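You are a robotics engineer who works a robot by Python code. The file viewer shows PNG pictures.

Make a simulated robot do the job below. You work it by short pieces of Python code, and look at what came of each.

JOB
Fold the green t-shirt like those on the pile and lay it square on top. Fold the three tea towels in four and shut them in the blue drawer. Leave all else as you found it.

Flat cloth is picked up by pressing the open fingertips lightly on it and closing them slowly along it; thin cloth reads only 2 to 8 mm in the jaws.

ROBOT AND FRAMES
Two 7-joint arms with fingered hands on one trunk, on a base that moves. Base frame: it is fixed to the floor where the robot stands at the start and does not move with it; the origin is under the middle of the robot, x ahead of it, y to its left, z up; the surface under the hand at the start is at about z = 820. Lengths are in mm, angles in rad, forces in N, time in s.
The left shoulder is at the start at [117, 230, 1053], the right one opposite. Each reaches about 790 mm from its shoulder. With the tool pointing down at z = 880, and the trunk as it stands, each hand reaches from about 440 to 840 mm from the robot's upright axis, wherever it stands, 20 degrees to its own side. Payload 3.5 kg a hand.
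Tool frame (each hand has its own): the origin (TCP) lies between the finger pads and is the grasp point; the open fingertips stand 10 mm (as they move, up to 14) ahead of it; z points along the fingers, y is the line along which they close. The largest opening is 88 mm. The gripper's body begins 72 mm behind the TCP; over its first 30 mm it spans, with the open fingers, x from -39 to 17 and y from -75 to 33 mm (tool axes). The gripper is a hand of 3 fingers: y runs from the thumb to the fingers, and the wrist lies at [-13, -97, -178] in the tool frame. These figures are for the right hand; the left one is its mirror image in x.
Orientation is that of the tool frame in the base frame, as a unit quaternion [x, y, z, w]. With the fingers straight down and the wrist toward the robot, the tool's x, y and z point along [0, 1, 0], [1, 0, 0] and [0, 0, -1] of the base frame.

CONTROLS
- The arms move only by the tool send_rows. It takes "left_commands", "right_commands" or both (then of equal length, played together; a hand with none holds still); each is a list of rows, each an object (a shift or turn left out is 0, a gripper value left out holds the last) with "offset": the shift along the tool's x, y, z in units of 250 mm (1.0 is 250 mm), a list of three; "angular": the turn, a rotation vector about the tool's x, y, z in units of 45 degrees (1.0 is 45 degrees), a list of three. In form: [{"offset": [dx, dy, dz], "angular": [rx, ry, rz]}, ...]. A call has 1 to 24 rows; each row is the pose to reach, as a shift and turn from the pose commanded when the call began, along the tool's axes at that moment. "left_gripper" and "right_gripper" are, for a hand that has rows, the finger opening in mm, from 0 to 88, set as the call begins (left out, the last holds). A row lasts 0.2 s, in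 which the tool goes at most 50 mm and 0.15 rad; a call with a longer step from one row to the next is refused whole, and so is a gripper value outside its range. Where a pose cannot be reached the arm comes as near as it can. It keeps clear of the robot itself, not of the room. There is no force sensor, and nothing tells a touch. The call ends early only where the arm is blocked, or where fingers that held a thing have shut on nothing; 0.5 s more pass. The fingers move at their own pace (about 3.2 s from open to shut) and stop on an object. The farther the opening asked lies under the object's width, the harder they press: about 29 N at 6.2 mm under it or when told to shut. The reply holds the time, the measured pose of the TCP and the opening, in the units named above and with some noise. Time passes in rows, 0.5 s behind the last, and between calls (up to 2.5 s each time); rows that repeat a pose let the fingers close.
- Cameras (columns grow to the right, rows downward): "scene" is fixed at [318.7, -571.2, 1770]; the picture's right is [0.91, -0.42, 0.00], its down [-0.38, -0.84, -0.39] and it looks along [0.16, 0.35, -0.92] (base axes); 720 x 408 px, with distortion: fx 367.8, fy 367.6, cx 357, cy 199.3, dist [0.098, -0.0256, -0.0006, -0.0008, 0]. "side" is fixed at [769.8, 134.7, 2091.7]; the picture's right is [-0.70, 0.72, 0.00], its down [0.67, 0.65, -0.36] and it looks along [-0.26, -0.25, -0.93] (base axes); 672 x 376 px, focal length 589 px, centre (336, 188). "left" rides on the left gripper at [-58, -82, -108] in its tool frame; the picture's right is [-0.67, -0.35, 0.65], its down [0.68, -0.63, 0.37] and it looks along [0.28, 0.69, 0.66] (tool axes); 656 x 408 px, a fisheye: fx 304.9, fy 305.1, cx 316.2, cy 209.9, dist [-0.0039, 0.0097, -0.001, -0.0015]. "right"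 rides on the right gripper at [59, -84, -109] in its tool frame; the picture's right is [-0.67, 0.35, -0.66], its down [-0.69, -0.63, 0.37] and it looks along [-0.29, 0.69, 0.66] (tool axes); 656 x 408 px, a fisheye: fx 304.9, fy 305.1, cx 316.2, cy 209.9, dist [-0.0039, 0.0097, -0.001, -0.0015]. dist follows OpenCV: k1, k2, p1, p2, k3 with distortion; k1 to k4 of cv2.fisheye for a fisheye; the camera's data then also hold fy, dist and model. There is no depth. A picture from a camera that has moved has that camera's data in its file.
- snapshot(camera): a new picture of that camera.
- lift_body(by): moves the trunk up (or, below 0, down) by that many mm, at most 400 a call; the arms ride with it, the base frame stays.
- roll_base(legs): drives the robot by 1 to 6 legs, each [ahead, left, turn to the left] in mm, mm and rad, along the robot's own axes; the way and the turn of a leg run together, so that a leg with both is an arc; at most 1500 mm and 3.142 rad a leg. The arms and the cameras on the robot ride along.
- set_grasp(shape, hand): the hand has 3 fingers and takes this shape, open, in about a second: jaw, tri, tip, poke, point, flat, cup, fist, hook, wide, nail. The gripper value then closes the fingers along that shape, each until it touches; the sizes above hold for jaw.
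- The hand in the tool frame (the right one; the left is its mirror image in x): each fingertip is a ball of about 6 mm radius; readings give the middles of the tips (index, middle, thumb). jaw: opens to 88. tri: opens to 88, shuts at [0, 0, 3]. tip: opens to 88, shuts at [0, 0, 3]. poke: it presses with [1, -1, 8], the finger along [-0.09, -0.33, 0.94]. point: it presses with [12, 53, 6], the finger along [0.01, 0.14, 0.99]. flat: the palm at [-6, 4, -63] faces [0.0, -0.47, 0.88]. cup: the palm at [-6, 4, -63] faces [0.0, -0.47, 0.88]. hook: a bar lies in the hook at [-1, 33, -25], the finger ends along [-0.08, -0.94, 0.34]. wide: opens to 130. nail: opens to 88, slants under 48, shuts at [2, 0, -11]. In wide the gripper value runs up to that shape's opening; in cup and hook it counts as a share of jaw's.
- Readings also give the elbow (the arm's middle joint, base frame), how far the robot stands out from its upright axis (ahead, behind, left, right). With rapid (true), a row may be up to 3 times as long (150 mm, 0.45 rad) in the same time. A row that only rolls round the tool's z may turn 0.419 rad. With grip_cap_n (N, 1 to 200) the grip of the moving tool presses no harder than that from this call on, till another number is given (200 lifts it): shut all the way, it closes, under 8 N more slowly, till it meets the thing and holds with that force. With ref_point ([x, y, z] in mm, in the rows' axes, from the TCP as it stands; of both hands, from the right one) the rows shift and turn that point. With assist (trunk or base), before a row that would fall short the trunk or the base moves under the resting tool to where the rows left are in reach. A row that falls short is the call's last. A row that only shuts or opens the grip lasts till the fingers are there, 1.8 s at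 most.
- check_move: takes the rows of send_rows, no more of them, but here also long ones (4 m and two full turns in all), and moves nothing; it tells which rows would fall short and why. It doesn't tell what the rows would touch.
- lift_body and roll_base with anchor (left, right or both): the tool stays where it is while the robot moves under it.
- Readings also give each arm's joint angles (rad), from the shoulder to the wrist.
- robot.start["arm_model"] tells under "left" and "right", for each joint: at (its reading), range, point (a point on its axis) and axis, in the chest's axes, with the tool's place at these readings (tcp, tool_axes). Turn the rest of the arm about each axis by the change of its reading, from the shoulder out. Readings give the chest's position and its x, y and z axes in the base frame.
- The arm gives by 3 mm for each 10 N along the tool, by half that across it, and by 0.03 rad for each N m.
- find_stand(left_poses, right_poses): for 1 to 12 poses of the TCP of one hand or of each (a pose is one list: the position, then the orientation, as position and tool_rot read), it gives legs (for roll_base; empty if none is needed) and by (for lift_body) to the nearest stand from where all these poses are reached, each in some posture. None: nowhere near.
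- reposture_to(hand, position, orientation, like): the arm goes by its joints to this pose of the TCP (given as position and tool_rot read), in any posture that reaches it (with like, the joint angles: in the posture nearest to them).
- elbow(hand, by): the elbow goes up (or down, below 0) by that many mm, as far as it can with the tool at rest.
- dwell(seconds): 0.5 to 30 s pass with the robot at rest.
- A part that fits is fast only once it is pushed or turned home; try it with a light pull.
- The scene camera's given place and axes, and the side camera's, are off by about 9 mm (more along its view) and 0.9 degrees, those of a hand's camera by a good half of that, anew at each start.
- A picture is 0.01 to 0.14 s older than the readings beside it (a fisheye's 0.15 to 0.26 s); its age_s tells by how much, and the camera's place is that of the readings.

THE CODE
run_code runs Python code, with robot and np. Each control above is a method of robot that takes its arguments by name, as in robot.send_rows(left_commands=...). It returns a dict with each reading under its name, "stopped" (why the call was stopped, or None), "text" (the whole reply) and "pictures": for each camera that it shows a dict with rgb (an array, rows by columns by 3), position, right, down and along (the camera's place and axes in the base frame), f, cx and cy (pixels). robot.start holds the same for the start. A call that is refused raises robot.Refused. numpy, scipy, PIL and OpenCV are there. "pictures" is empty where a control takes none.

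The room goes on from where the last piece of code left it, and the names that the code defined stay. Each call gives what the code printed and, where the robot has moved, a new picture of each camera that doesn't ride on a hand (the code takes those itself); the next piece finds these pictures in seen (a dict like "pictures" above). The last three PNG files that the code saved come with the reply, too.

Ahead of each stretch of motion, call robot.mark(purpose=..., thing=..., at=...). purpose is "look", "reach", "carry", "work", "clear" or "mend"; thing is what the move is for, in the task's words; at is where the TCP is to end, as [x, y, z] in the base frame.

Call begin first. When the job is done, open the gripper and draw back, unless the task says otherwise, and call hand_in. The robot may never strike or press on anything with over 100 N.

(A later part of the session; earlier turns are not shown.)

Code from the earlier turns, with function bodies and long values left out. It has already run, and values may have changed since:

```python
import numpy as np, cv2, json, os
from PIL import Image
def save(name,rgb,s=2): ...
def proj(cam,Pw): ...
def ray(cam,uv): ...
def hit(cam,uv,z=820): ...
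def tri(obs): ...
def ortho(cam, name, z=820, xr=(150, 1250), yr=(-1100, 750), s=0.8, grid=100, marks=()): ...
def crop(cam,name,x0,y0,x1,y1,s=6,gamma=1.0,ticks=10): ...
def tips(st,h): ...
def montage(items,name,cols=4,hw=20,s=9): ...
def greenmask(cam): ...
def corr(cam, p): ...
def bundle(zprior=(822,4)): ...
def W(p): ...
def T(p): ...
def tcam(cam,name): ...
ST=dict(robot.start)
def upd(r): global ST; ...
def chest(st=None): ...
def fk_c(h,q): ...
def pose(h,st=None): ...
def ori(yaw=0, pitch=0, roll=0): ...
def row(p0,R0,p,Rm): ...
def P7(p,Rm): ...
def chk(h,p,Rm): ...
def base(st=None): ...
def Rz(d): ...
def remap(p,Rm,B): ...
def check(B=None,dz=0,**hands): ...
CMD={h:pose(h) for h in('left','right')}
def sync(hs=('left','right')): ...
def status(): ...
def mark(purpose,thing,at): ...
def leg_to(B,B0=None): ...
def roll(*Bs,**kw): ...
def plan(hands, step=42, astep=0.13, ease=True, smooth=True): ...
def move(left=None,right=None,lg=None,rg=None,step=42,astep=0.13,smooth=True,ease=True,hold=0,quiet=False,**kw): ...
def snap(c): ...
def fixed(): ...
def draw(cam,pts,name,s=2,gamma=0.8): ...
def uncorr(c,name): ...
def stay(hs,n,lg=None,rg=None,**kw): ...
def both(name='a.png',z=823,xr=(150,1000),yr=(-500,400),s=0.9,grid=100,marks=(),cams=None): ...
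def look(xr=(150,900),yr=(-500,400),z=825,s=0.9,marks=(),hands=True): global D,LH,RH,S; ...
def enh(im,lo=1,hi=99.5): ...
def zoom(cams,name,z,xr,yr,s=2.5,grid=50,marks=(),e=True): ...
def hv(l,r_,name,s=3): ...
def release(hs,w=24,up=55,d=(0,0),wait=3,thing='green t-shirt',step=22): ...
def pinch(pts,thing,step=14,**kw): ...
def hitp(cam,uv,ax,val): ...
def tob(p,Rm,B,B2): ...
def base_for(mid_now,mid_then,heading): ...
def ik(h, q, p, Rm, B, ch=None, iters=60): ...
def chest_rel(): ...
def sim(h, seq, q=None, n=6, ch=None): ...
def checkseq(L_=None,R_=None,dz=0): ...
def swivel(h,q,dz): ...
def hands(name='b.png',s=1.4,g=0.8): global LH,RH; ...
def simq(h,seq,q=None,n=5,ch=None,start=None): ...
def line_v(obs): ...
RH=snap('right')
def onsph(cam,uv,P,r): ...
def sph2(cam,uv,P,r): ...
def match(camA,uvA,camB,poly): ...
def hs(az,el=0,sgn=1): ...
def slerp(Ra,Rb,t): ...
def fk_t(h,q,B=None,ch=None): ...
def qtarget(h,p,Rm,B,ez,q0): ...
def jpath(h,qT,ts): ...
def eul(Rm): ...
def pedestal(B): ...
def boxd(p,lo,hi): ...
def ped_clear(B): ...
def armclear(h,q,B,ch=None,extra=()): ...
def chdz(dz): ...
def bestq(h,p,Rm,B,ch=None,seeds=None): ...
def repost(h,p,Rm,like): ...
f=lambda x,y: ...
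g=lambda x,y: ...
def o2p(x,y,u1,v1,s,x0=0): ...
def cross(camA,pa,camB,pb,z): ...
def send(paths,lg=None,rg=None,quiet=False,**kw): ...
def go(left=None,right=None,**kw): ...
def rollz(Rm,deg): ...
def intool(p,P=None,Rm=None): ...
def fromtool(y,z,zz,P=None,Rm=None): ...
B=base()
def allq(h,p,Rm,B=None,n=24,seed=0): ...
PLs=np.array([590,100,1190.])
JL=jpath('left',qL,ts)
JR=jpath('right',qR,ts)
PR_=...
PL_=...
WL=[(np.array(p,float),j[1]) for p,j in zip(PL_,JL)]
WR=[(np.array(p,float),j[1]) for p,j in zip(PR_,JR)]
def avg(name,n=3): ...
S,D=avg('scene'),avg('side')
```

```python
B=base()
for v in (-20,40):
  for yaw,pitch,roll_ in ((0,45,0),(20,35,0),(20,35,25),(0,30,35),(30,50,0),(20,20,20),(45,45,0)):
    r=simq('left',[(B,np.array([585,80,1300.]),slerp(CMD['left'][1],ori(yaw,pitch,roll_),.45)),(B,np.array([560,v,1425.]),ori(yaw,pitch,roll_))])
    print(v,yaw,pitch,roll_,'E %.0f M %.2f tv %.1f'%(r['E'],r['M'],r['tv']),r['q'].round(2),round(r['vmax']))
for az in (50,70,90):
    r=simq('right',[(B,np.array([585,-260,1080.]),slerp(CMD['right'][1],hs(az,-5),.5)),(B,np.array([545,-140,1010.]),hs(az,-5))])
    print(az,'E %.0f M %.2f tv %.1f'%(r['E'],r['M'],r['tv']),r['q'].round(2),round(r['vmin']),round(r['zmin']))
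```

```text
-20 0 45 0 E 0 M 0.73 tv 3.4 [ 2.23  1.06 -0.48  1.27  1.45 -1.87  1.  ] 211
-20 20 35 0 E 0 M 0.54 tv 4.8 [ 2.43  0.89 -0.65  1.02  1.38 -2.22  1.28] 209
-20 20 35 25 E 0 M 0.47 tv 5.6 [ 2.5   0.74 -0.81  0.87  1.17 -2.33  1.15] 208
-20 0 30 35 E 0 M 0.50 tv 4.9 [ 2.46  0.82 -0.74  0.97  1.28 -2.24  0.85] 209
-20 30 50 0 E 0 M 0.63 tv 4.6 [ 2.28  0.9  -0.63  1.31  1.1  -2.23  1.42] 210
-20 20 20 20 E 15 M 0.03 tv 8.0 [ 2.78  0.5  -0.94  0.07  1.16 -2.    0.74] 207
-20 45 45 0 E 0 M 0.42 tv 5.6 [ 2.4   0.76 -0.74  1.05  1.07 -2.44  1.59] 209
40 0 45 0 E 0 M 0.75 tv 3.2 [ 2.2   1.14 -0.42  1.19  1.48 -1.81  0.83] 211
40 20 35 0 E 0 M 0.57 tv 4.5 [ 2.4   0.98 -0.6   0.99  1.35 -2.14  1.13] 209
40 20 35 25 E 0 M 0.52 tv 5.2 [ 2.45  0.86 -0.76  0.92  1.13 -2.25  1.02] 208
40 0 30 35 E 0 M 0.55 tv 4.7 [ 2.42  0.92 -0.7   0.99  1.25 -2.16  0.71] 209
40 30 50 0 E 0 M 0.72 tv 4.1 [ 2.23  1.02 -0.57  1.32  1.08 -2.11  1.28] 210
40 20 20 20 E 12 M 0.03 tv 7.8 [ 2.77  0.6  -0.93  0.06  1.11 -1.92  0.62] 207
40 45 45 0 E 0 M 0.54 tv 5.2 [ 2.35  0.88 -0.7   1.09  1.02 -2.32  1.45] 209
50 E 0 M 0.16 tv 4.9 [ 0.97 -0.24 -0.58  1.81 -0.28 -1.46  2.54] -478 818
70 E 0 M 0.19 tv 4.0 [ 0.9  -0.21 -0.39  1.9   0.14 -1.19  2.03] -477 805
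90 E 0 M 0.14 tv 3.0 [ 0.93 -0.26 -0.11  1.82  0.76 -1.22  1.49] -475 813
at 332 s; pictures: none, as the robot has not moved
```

```python
for dz in (0,70,110):
  q0=swivel('right',ST['right_joint angles'],dz) if dz else np.array(ST['right_joint angles'])
  for az in (50,70):
    r=simq('right',[(B,np.array([610,-290,1080.]),slerp(CMD['right'][1],hs(az,-10),.5)),(B,np.array([590,-210,1020.]),hs(az,-10))],q=q0)
    print(dz,az,'E %.0f M %.2f tv %.1f'%(r['E'],r['M'],r['tv']),r['q'].round(2),round(r['vmin']),round(r['zmin']),fk_t('right',r['q'])[2][3].round())
for yaw,pitch,roll_ in ((10,45,0),(20,45,0),(20,40,15)):
    r=simq('left',[(B,np.array([605,60,1310.]),slerp(CMD['left'][1],ori(yaw,pitch,roll_),.45)),(B,np.array([610,-70,1435.]),ori(yaw,pitch,roll_))])
    print(yaw,pitch,roll_,'E %.0f M %.2f tv %.1f'%(r['E'],r['M'],r['tv']),r['q'].round(2),round(r['vmax']))
```

```text
0 50 E 0 M 0.24 tv 3.9 [ 0.99 -0.17 -0.36  1.9  -0.04 -1.49  2.29] -483 820 [ 279. -426.  820.]
0 70 E 0 M 0.25 tv 3.0 [ 0.97 -0.15 -0.14  1.92  0.44 -1.34  1.83] -482 815 [ 280. -437.  815.]
70 50 E 0 M 0.25 tv 3.7 [ 1.16  0.18 -0.6   1.91  0.21 -1.69  2.75] -578 860 [ 343. -501.  860.]
70 70 E 0 M 0.55 tv 3.3 [ 1.08  0.26 -0.44  1.93  0.49 -1.29  2.31] -584 848 [ 336. -536.  848.]
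110 50 E 0 M 0.04 tv 3.5 [ 1.26  0.31 -0.73  1.92  0.33 -1.75  2.96] -608 893 [ 367. -528.  893.]
110 70 E 0 M 0.49 tv 3.4 [ 1.17  0.42 -0.58  1.94  0.5  -1.26  2.51] -619 880 [ 356. -571.  880.]
10 45 0 E 0 M 0.62 tv 4.2 [ 2.35  0.82 -0.59  1.02  1.15 -1.83  1.06] 207
20 45 0 E 0 M 0.57 tv 4.8 [ 2.39  0.75 -0.66  0.96  1.05 -1.93  1.19] 207
20 40 15 E 0 M 0.41 tv 6.0 [ 2.55  0.59 -0.81  0.6   0.97 -1.94  1.05] 206
at 332 s; pictures: none, as the robot has not moved
```

```python
for dz in (0,110,150):
  q0=swivel('right',ST['right_joint angles'],dz) if dz else np.array(ST['right_joint angles'])
  for az in (60,80):
    r=simq('right',[(B,np.array([605,-240,1120.]),slerp(CMD['right'][1],hs(az,-10),.5)),(B,np.array([575,-100,1065.]),hs(az,-10)),(B,np.array([600,10,1040.]),hs(az,-5))],q=q0)
    print(dz,az,'E %.0f M %.2f tv %.1f'%(r['E'],r['M'],r['tv']),r['q'].round(2),round(r['vmin']),round(r['zmin']),fk_t('right',r['q'])[2][3].round())
for yaw,pitch,roll_ in ((10,45,0),(20,50,0),(25,55,0)):
    r=simq('left',[(B,np.array([600,95,1340.]),slerp(CMD['left'][1],ori(yaw,pitch,roll_),.45)),(B,np.array([600,40,1485.]),ori(yaw,pitch,roll_))])
    print(yaw,pitch,roll_,'E %.0f M %.2f tv %.1f'%(r['E'],r['M'],r['tv']),r['q'].round(2),round(r['vmax']))
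```

```text
0 60 E 0 M 0.04 tv 6.0 [ 1.49 -0.36 -0.43  1.04 -0.31 -1.08  2.68] -474 875 [ 306. -335.  933.]
0 80 E 0 M 0.05 tv 4.9 [ 1.39 -0.35 -0.2   1.13  0.12 -0.77  1.92] -473 869 [ 306. -348.  913.]
110 60 E 0 M 0.02 tv 5.7 [ 1.63 -0.17 -0.76  1.05 -0.01 -1.22  2.98] -599 945 [ 344. -362.  966.]
110 80 E 0 M 0.34 tv 5.3 [ 1.54 -0.06 -0.67  1.14  0.21 -0.78  2.48] -602 925 [ 360. -399.  949.]
150 60 E 0 M 0.02 tv 5.7 [ 1.63 -0.17 -0.76  1.05 -0.01 -1.22  2.98] -620 960 [ 344. -362.  966.]
150 80 E 0 M 0.36 tv 5.4 [ 1.6   0.01 -0.8   1.14  0.23 -0.78  2.65] -623 956 [ 372. -410.  967.]
10 45 0 E 0 M 0.42 tv 5.0 [ 2.55  0.87 -0.56  0.56  1.1  -1.59  0.6 ] 208
20 50 0 E 0 M 0.52 tv 4.6 [ 2.45  0.89 -0.59  0.8   0.95 -1.66  0.83] 208
25 55 0 E 0 M 0.59 tv 4.4 [ 2.38  0.9  -0.59  0.93  0.84 -1.67  0.94] 208
at 332 s; pictures: none, as the robot has not moved
```

```python
mark('mend','yellow tea towel',(600,40,1485))
upd(robot.elbow(hand='right',by=115));status()
RL2=ori(20,50);RR2=hs(80,-10)
go(left=[((600,95,1345),slerp(CMD['left'][1],RL2,.45)),((600,40,1485),RL2)],
   right=[((605,-245,1125),slerp(CMD['right'][1],RR2,.5)),((578,-95,1082),RR2)])
hands()
```

```text
t=332.9 base=[ -20.3 -302.9    2.5] stopped=None
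 l p=[ 587.2   99.1 1192.8] err=[-2.8 -0.9  2.8] rot_err=0.004 w=0.0 elbow=[ 208.  213. 1054.] q=[ 1.12  1.43 -0.01  1.8   1.35 -1.25  0.88]
 r p=[ 587.7 -335.1 1191.6] err=[-2.3 -0.1  1.6] rot_err=0.007 w=0.0 elbow=[ 394. -611. 1101.] q=[ 1.84  0.78 -0.7   1.92  1.14 -2.07  1.76]
rows 13
t=336.4 base=[ -20.3 -302.9    2.5] stopped=None
 l p=[ 595.5   38.7 1488.1] err=[-4.5 -1.3  3.1] rot_err=0.010 w=0.0 elbow=[ 287.   18. 1268.] q=[ 2.47  0.88 -0.57  0.77  0.92 -1.65  0.81]
 r p=[ 576.1  -93.9 1084.2] err=[-1.9  1.1  2.2] rot_err=0.002 w=0.0 elbow=[ 387. -484.  945.] q=[ 1.48  0.22 -0.62  1.63  0.6  -1.19  2.44]
at 337 s; pictures: scene, side, b.png
```

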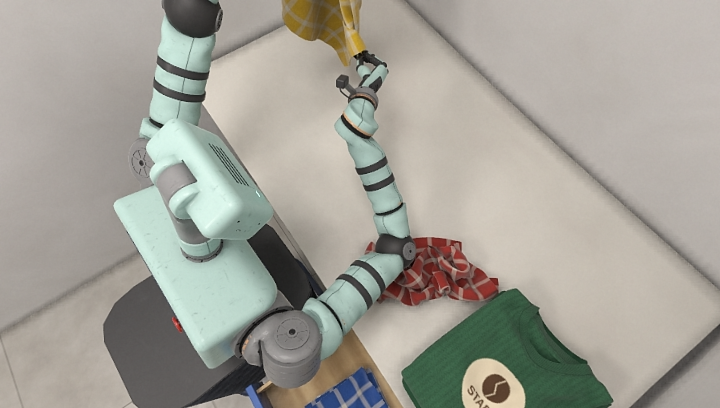

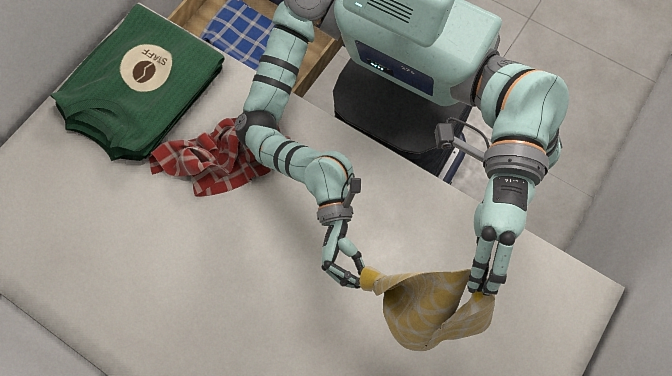

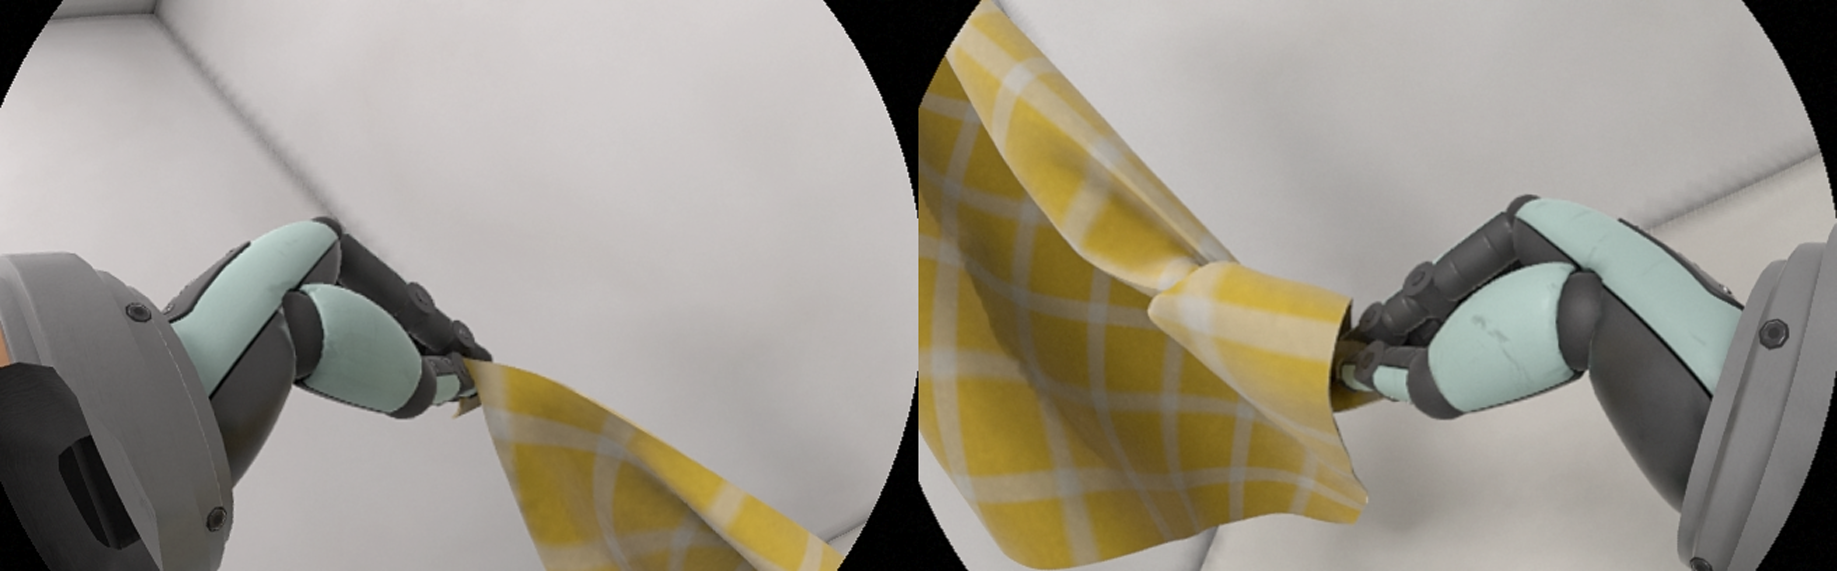

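```python
mark('mend','yellow tea towel',CMD['right'][0])
stay(['right'],6,rg=34)
hands();S,D=fixed()
```

```text
rows 6
t=339.4 base=[ -20.3 -302.9    2.5] stopped=None
 l p=[ 595.6   38.7 1487.9] err=[-4.4 -1.3  2.9] rot_err=0.008 w=0.0 elbow=[ 287.   18. 1267.] q=[ 2.47  0.88 -0.57  0.77  0.92 -1.65  0.81]
 r p=[ 576.2  -94.1 1084. ] err=[-1.8  0.9  2. ] rot_err=0.002 w=33.0 elbow=[ 387. -484.  945.] q=[ 1.48  0.22 -0.62  1.63  0.6  -1.19  2.44]
at 341 s; pictures: scene, side, b.png
```

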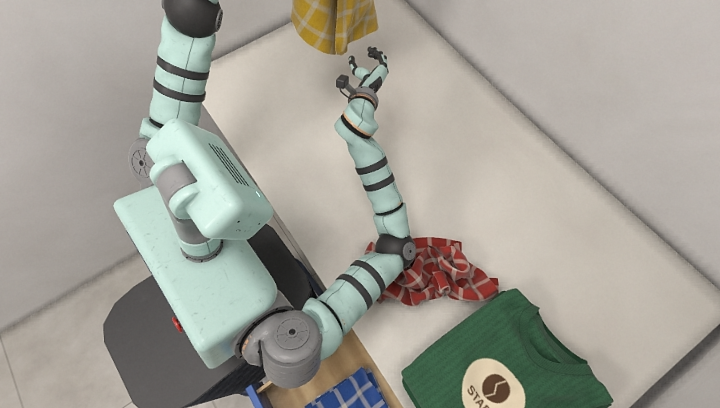

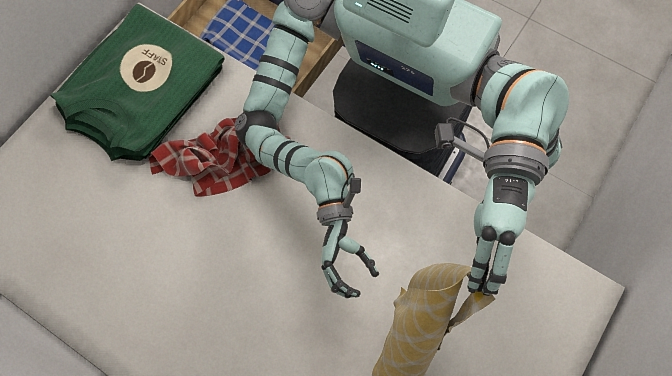

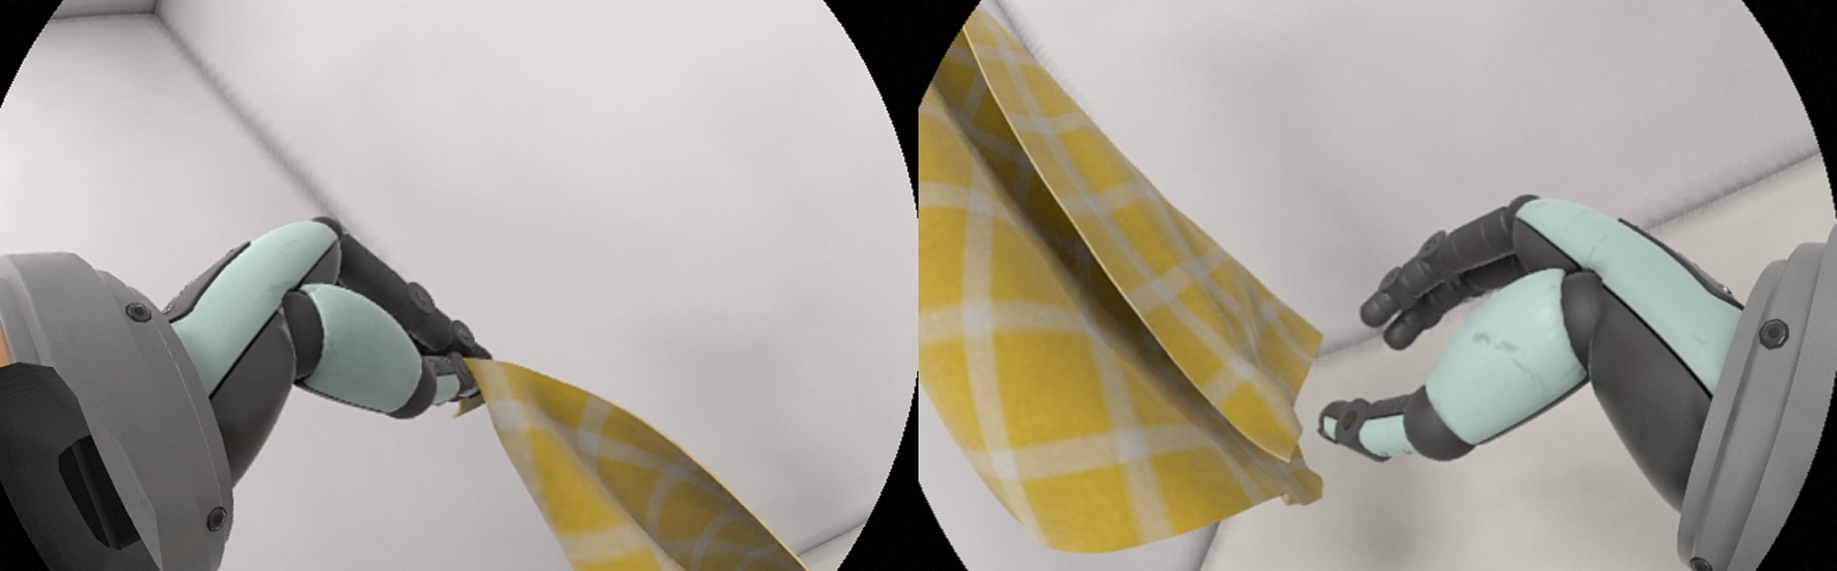

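```python
S,D=avg('scene'),avg('side');hands()
crop(D,'d.png',340,240,510,376,s=7,gamma=0.9)
crop(S,'s.png',280,0,400,80,s=9,gamma=0.9)
crop(RH,'c.png',80,130,360,408,s=4,gamma=0.7)
```

```text
at 344 s; pictures: d.png, s.png, c.png
```

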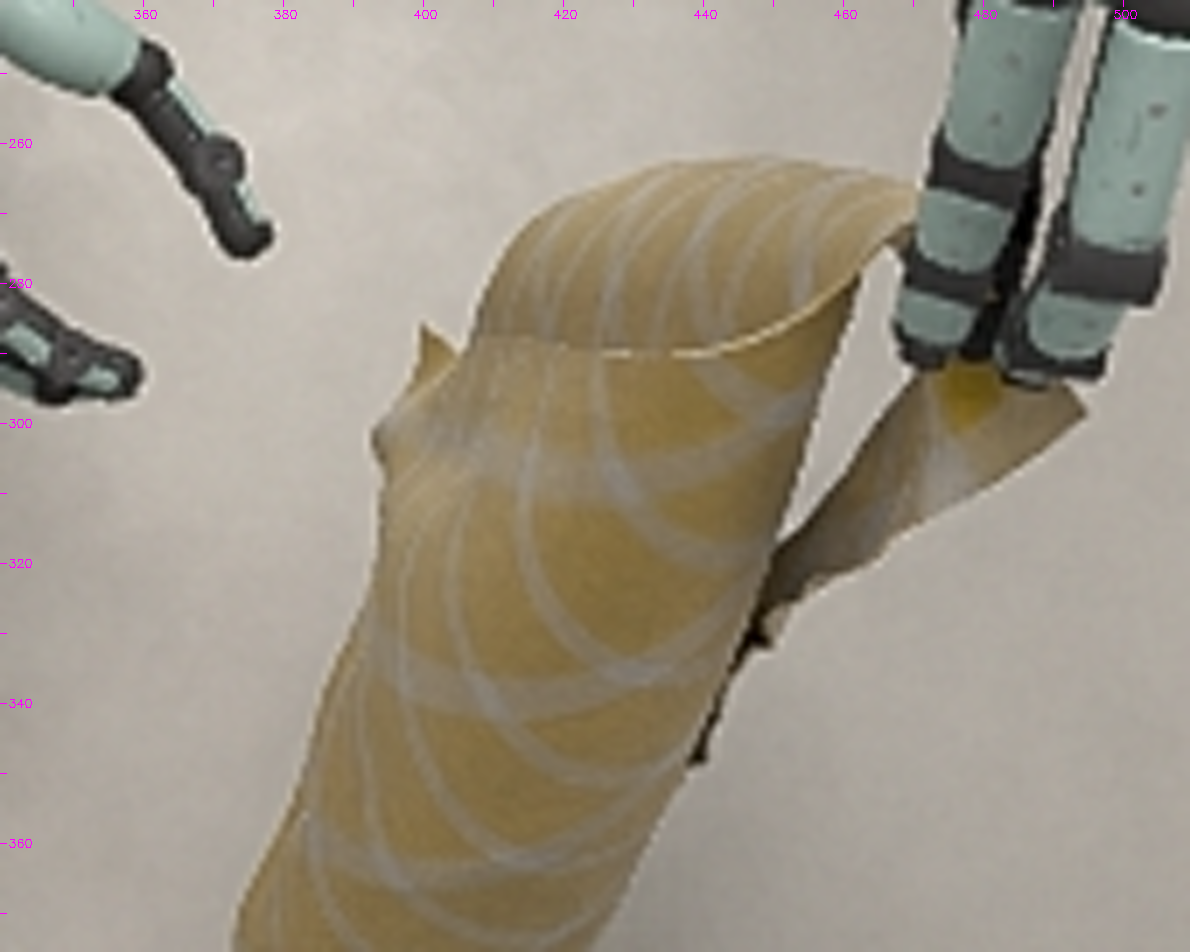

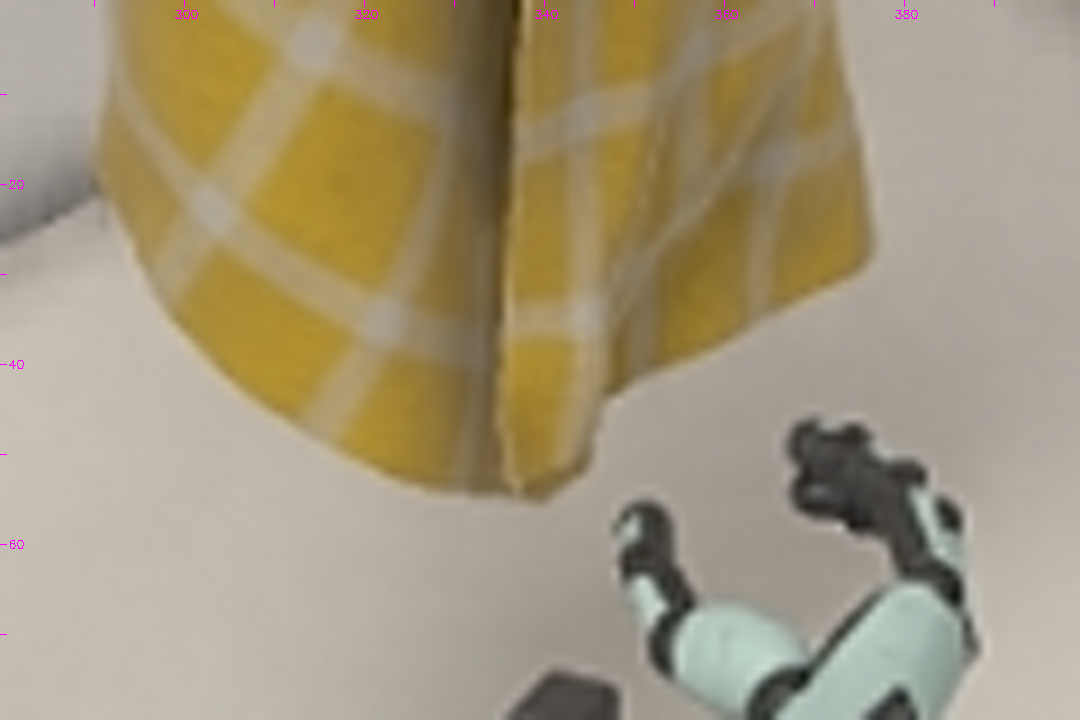

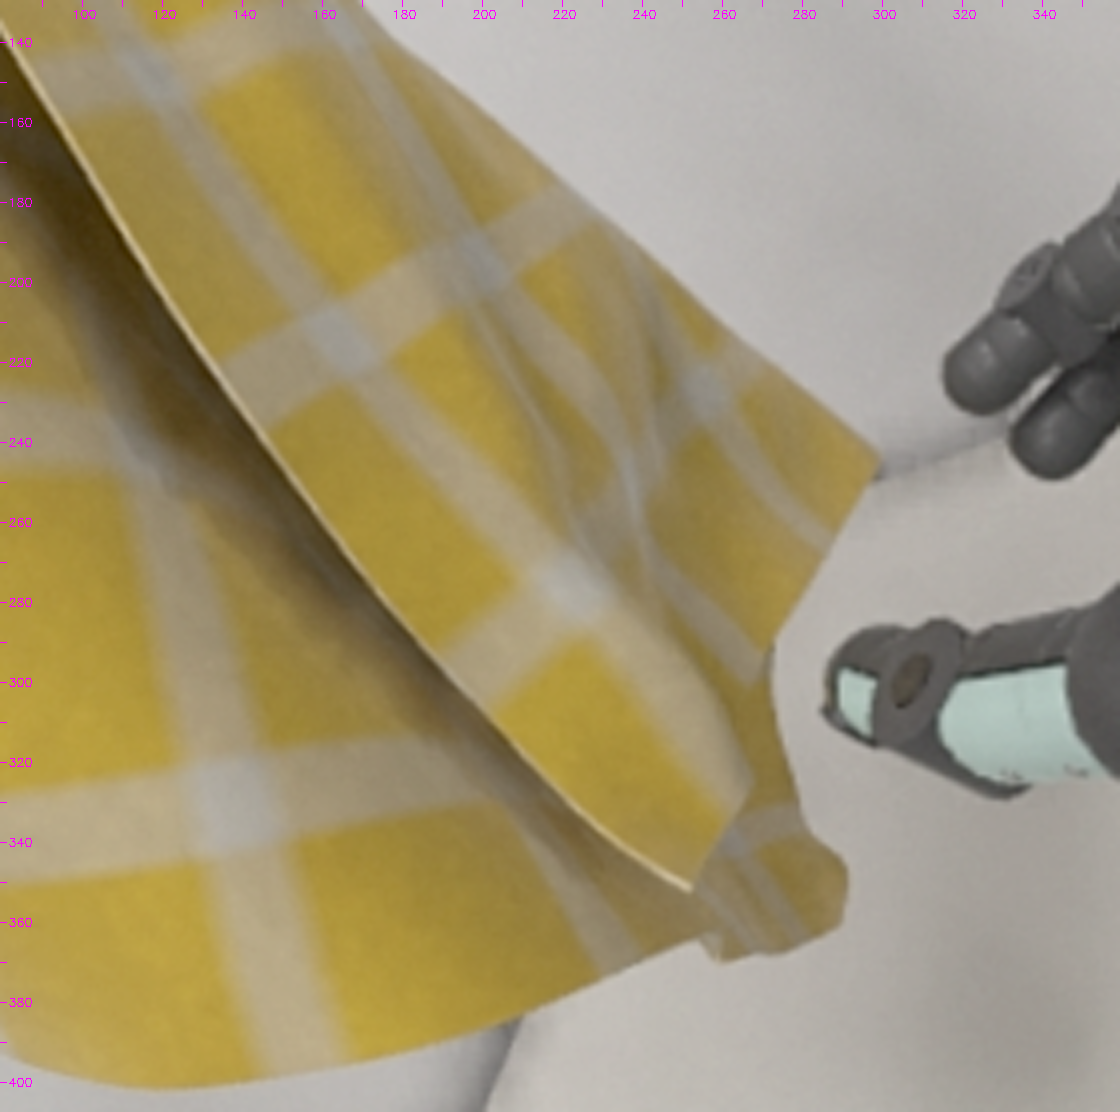

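```python
p,e=tri([(RH,(252,352)),(D,(400,286)),(S,(336.5,54.5))]);print(p,e)
ims=[]
for i in range(4):
    robot.dwell(seconds=0.5) if False else None
    c=snap('right');ims.append(crop(c,None,150,230,330,400,s=2.5,gamma=0.7));[snap('side') for k in range(2)]
Image.fromarray(np.hstack(ims)).save('c.png')
S,D=avg('scene',2),avg('side',2);hands()
a=crop(D,None,370,250,470,340,s=7,gamma=0.9);b=crop(S,None,300,0,400,90,s=7,gamma=0.9)
Image.fromarray(np.hstack([a,b])).save('d.png')
```

```text
[ 543.51181995  -40.2025142  1062.01538332] [1.6559649644361387, 1.2618422149947777, 0.9185480169700807]
at 344 s; pictures: c.png, b.png, d.png
```

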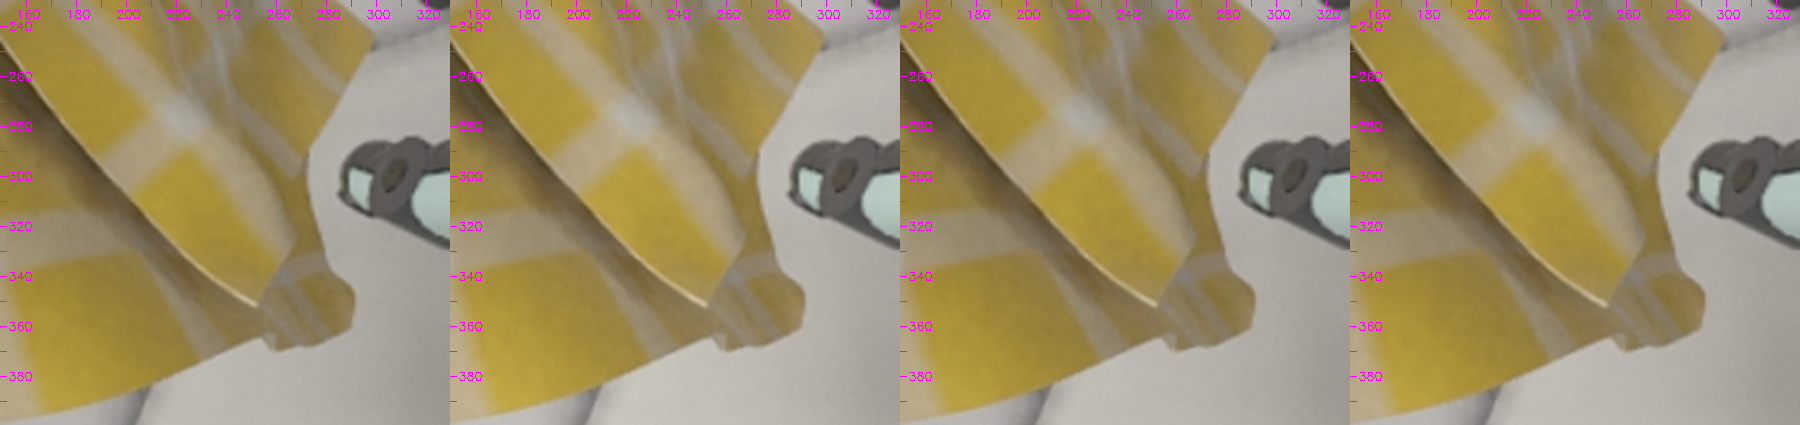

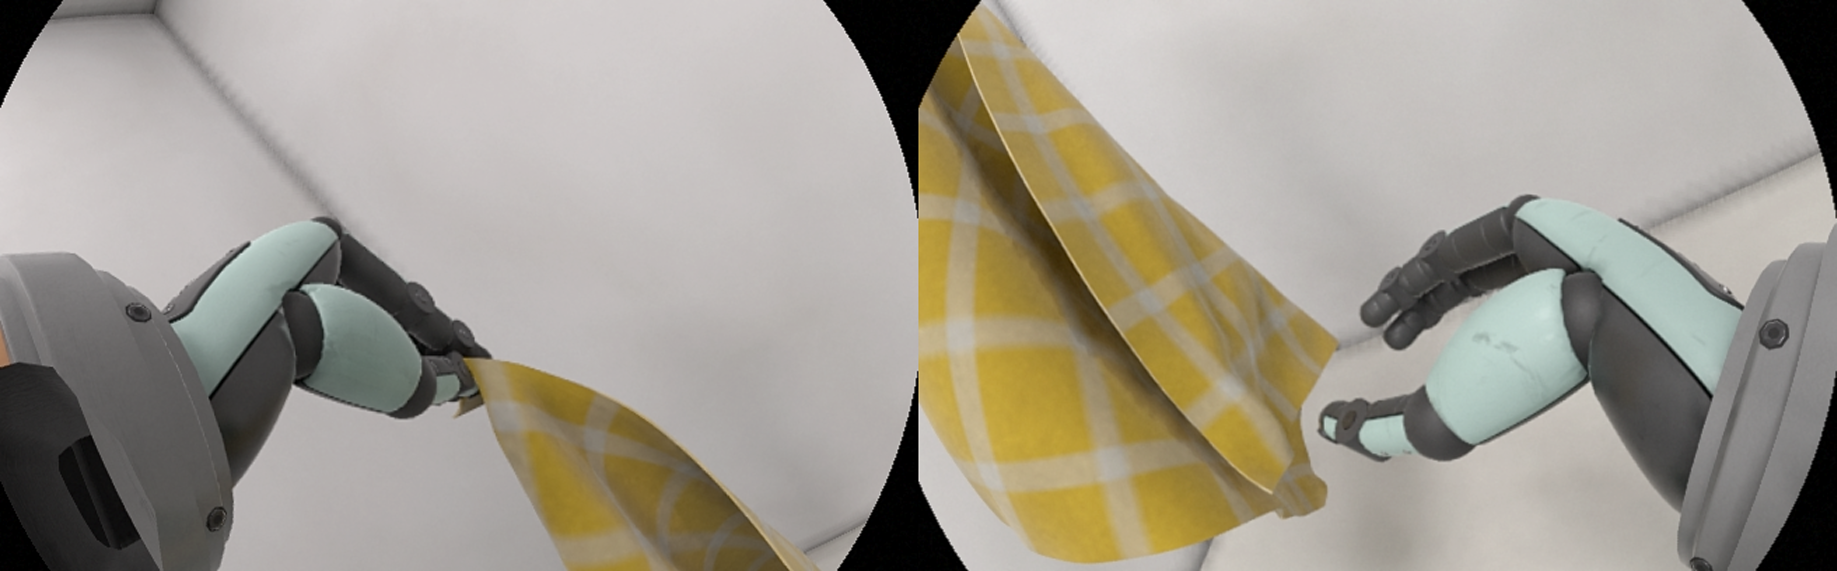

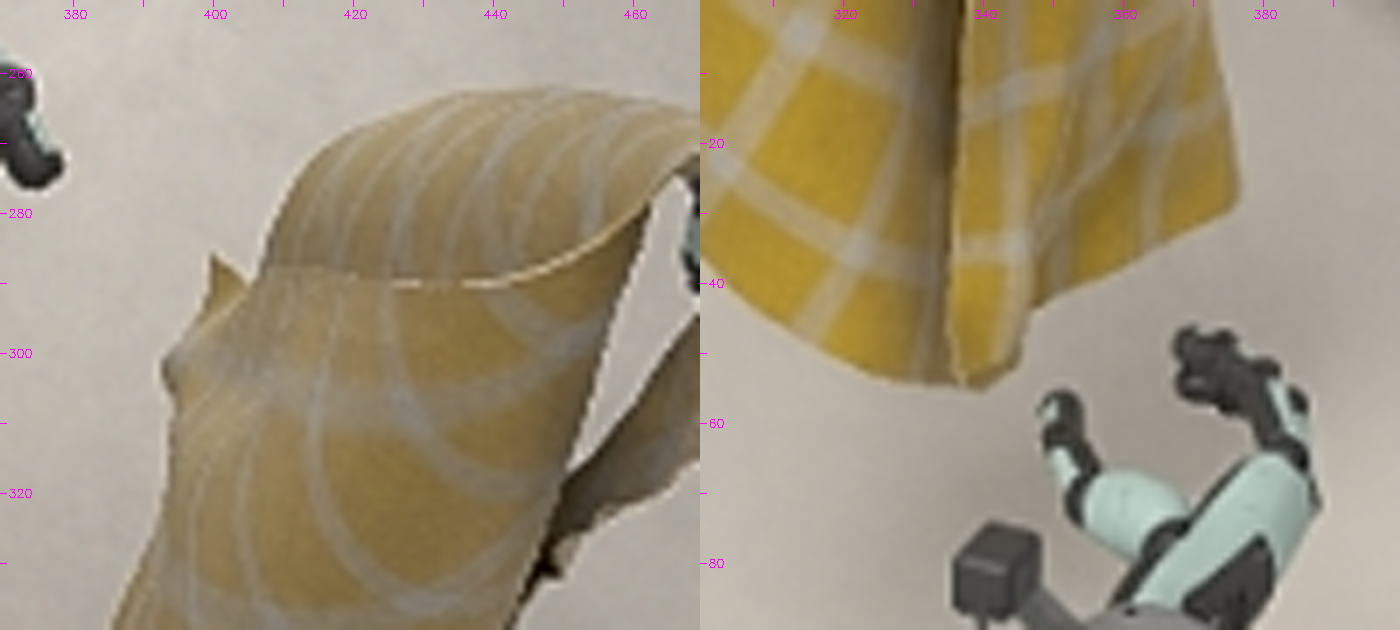

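```python
for nm,a,b in (('corner',(252,352),(336.5,54.5)),('short@stripe',(264,329),(344.5,50)),('hem@c1',(196,301),(335,35)),('x1',(222,277),(344,34.5)),('hem@c2',(139,227),(337,14.5)),('x2',(163,214),(344.5,12.3)),('main x',(135,330),(322,35)),('far fold',(299,245),(376,28))):
    p,e=tri([(RH,a),(S,b)]);print(nm,p.round(),np.round(e,1),proj(D,p).round(), round(np.linalg.norm(p-pose('left')[0])))
```

```text
corner [ 542.  -44. 1065.] [1.1 1.1] [398. 284.] 434
short@stripe [ 569.  -33. 1053.] [1.4 1.4] [395. 302.] 441
hem@c1 [ 555.  -24. 1099.] [1.6 1.6] [406. 293.] 396
x1 [ 574.  -33. 1097.] [1.4 1.4] [396. 299.] 398
hem@c2 [ 563.  -24. 1150.] [1. 1.] [406. 291.] 346
x2 [ 583.  -23. 1144.] [0.3 0.3] [400. 302.] 349
main x [ 520.  -25. 1120.] [0.7 0.7] [418. 272.] 381
far fold [ 694.    2. 1023.] [0.6 0.6] [373. 376.] 477
at 344 s; pictures: none, as the robot has not moved
```

```python
Tg=np.array([560,-30,1070.])
for az,el,ro in ((60,-20,0),(55,-22,0),(50,-22,0),(50,-22,-12),(45,-22,-15)):
    Rm=rollz(hs(az,el),ro);pre=Tg-Rm[:,2]*48
    r=simq('right',[(B,pre,Rm),(B,Tg,Rm)])
    print(az,el,ro,'E %.0f M %.2f tv %.1f'%(r['E'],r['M'],r['tv']),r['q'].round(2),round(r['zmin']),fk_t('right',r['q'])[2][3].round(),pre.round(),check(right=[(pre,Rm),(Tg,Rm)]))
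    print('   ',[intool(p,Tg,Rm).tolist() for p in ((543.5,-41,1063),(569,-33,1053),(555,-24,1099),(574,-33,1097),(520,-25,1120))])
```

```text
60 -20 0 E 0 M 0.22 tv 2.3 [ 1.66 -0.1  -0.67  1.36  0.44 -1.71  2.78] 943 [ 359. -378.  978.] [ 537.  -69. 1086.] every row is in reach
    [[-13.0, -9.0, -14.0], [-15.0, 9.0, 8.0], [28.0, -7.0, -7.0], [27.0, 14.0, -5.0], [42.0, -37.0, -32.0]]
55 -22 0 E 0 M 0.16 tv 2.7 [ 1.7  -0.16 -0.65  1.29  0.44 -1.81  2.85] 944 [ 351. -362.  986.] [ 534.  -66. 1088.] every row is in reach
    [[-13.0, -7.0, -15.0], [-15.0, 9.0, 9.0], [28.0, -8.0, -9.0], [27.0, 13.0, -5.0], [39.0, -36.0, -36.0]]
50 -22 0 E 0 M 0.09 tv 3.1 [ 1.72 -0.21 -0.63  1.22  0.39 -1.89  2.91] 943 [ 341. -347.  989.] [ 531.  -64. 1088.] right hand would fall short: row 2 (row 2: the arm would meet the robot's body; short by 6.0 mm and 0.0 rad; another posture of the arm reaches the last pose
    [[-14.0, -6.0, -15.0], [-14.0, 9.0, 10.0], [27.0, -8.0, -10.0], [28.0, 13.0, -4.0], [38.0, -34.0, -39.0]]
50 -22 -12 E 0 M 0.23 tv 2.7 [ 1.69 -0.14 -0.74  1.3   0.33 -1.79  2.78] 944 [ 352. -364.  984.] [ 531.  -64. 1088.] every row is in reach
    [[-12.0, -8.0, -15.0], [-16.0, 6.0, 10.0], [28.0, -2.0, -10.0], [24.0, 18.0, -4.0], [44.0, -25.0, -39.0]]
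45 -22 -15 E 0 M 0.20 tv 3.0 [ 1.71 -0.18 -0.75  1.24  0.28 -1.84  2.8 ] 944 [ 345. -354.  987.] [ 529.  -61. 1088.] every row is in reach
    [[-12.0, -7.0, -15.0], [-16.0, 5.0, 10.0], [28.0, -0.0, -10.0], [24.0, 19.0, -3.0], [44.0, -21.0, -42.0]]
at 344 s; pictures: scene, side
```

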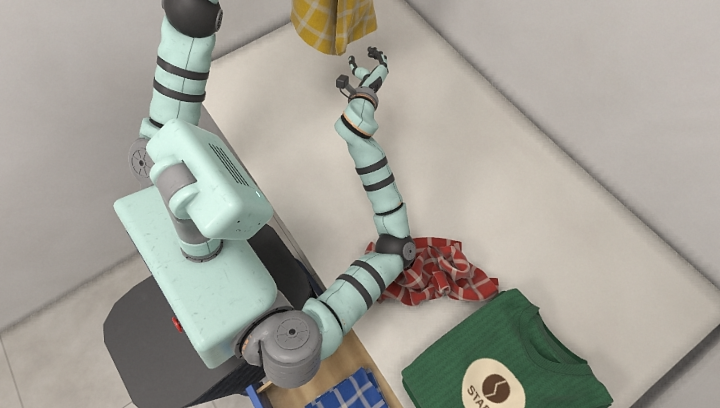

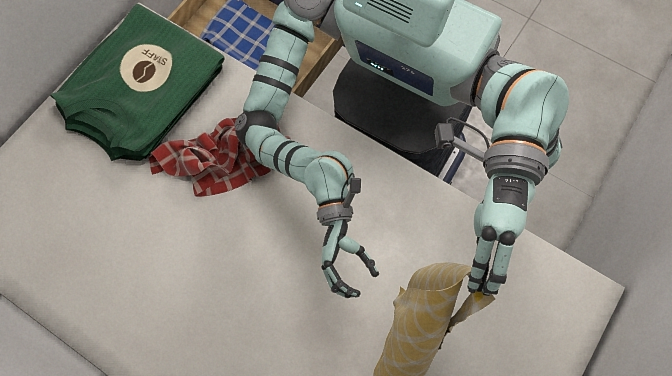

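```python
Rg=rollz(hs(57,-21),-4);Pg=Tg.copy();pre=Tg-Rg[:,2]*42
mark('mend','yellow tea towel',Tg)
go(right=[(pre,Rg)],step=26)
S,D=avg('scene',2),avg('side',2);hands()
a=crop(D,None,340,240,460,340,s=7,gamma=0.9);b=crop(RH,None,190,190,365,365,s=4,gamma=0.7)
Image.fromarray(np.hstack([a,b])).save('c.png')
```

```text
rows 5
t=345.4 base=[ -20.3 -302.9    2.5] stopped=None
 l p=[ 595.8   38.3 1487.9] err=[-4.2 -1.7  2.9] rot_err=0.010 w=0.0 elbow=[ 287.   19. 1268.] q=[ 2.47  0.88 -0.57  0.77  0.92 -1.66  0.81]
 r p=[ 536.5  -62.5 1087. ] err=[-2.1  0.4  1.9] rot_err=0.004 w=33.0 elbow=[ 363. -393.  971.] q=[ 1.62 -0.06 -0.67  1.55  0.5  -1.92  2.8 ]
at 346 s; pictures: scene, side, b.png, c.png
```

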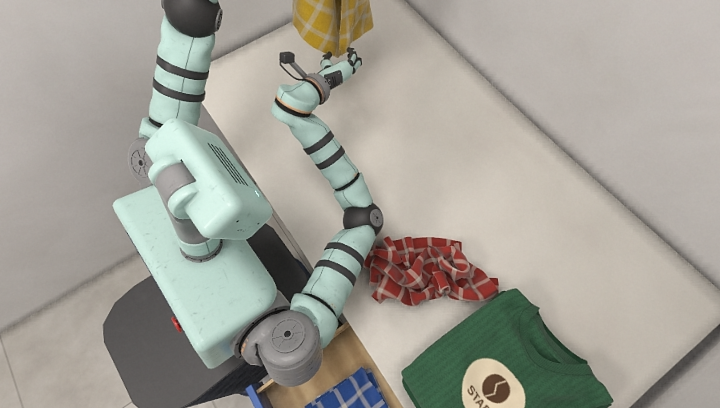

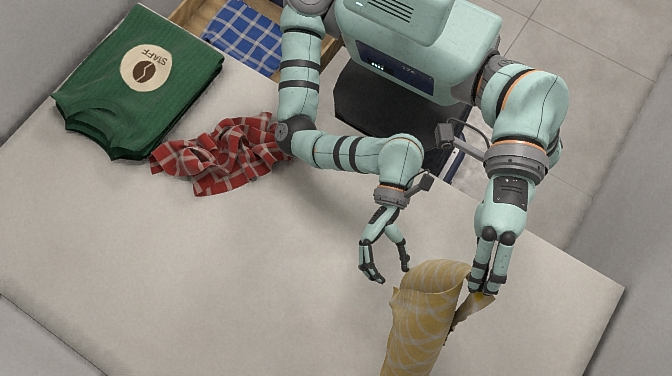

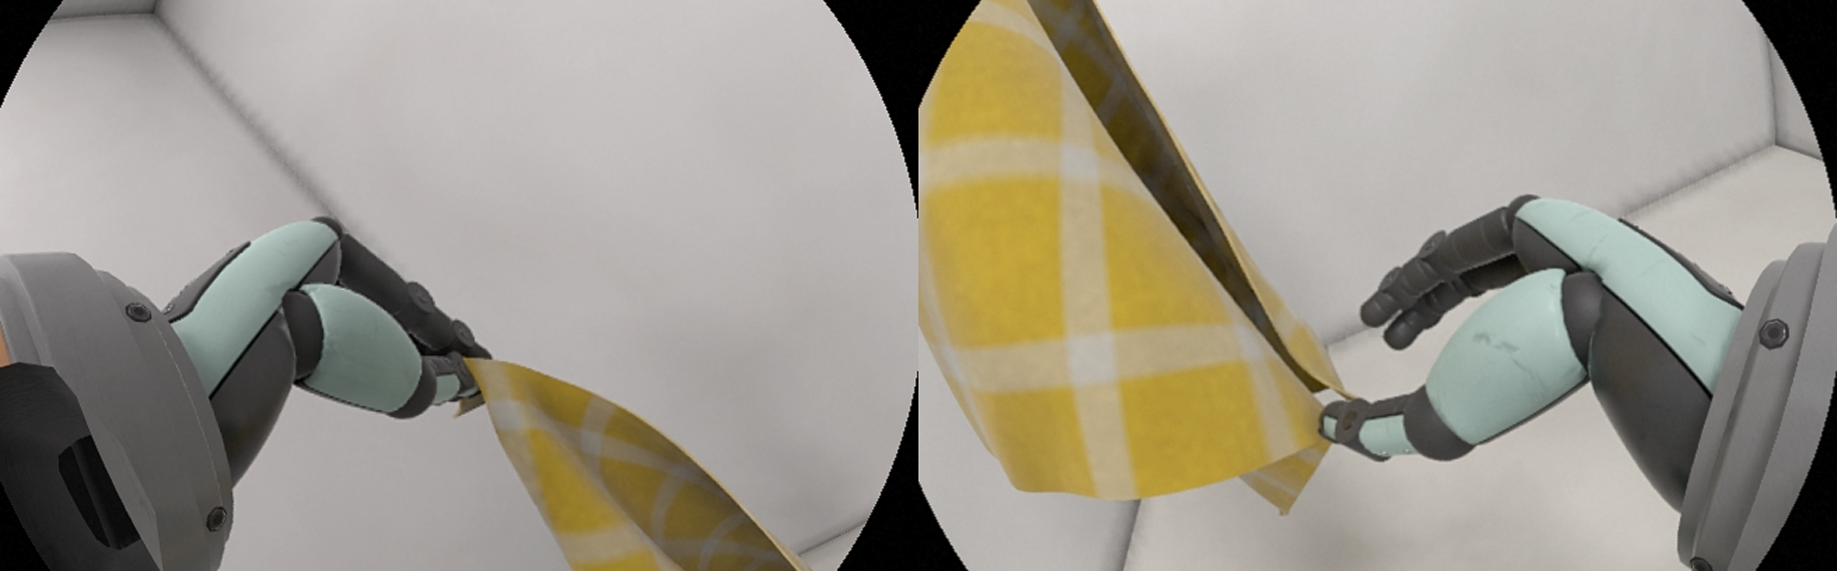

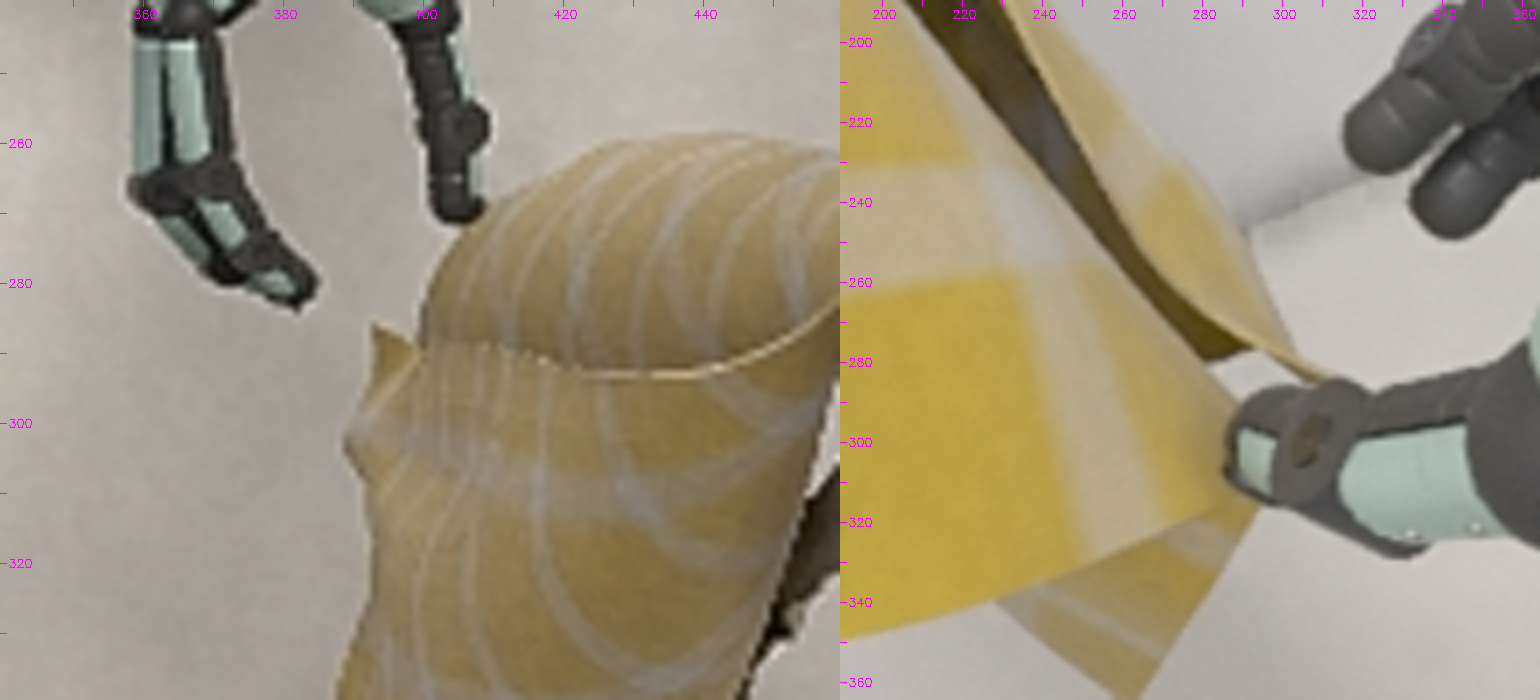

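```python
S,D=avg('scene',2),avg('side',2);hands()
a=crop(D,None,340,240,460,340,s=7,gamma=0.9);b=crop(RH,None,190,190,365,365,s=4,gamma=0.7)
Image.fromarray(np.hstack([a,b])).save('c.png')
crop(S,'s.png',290,0,390,90,s=9,gamma=0.9)
```

```text
at 346 s; pictures: b.png, c.png, s.png
```

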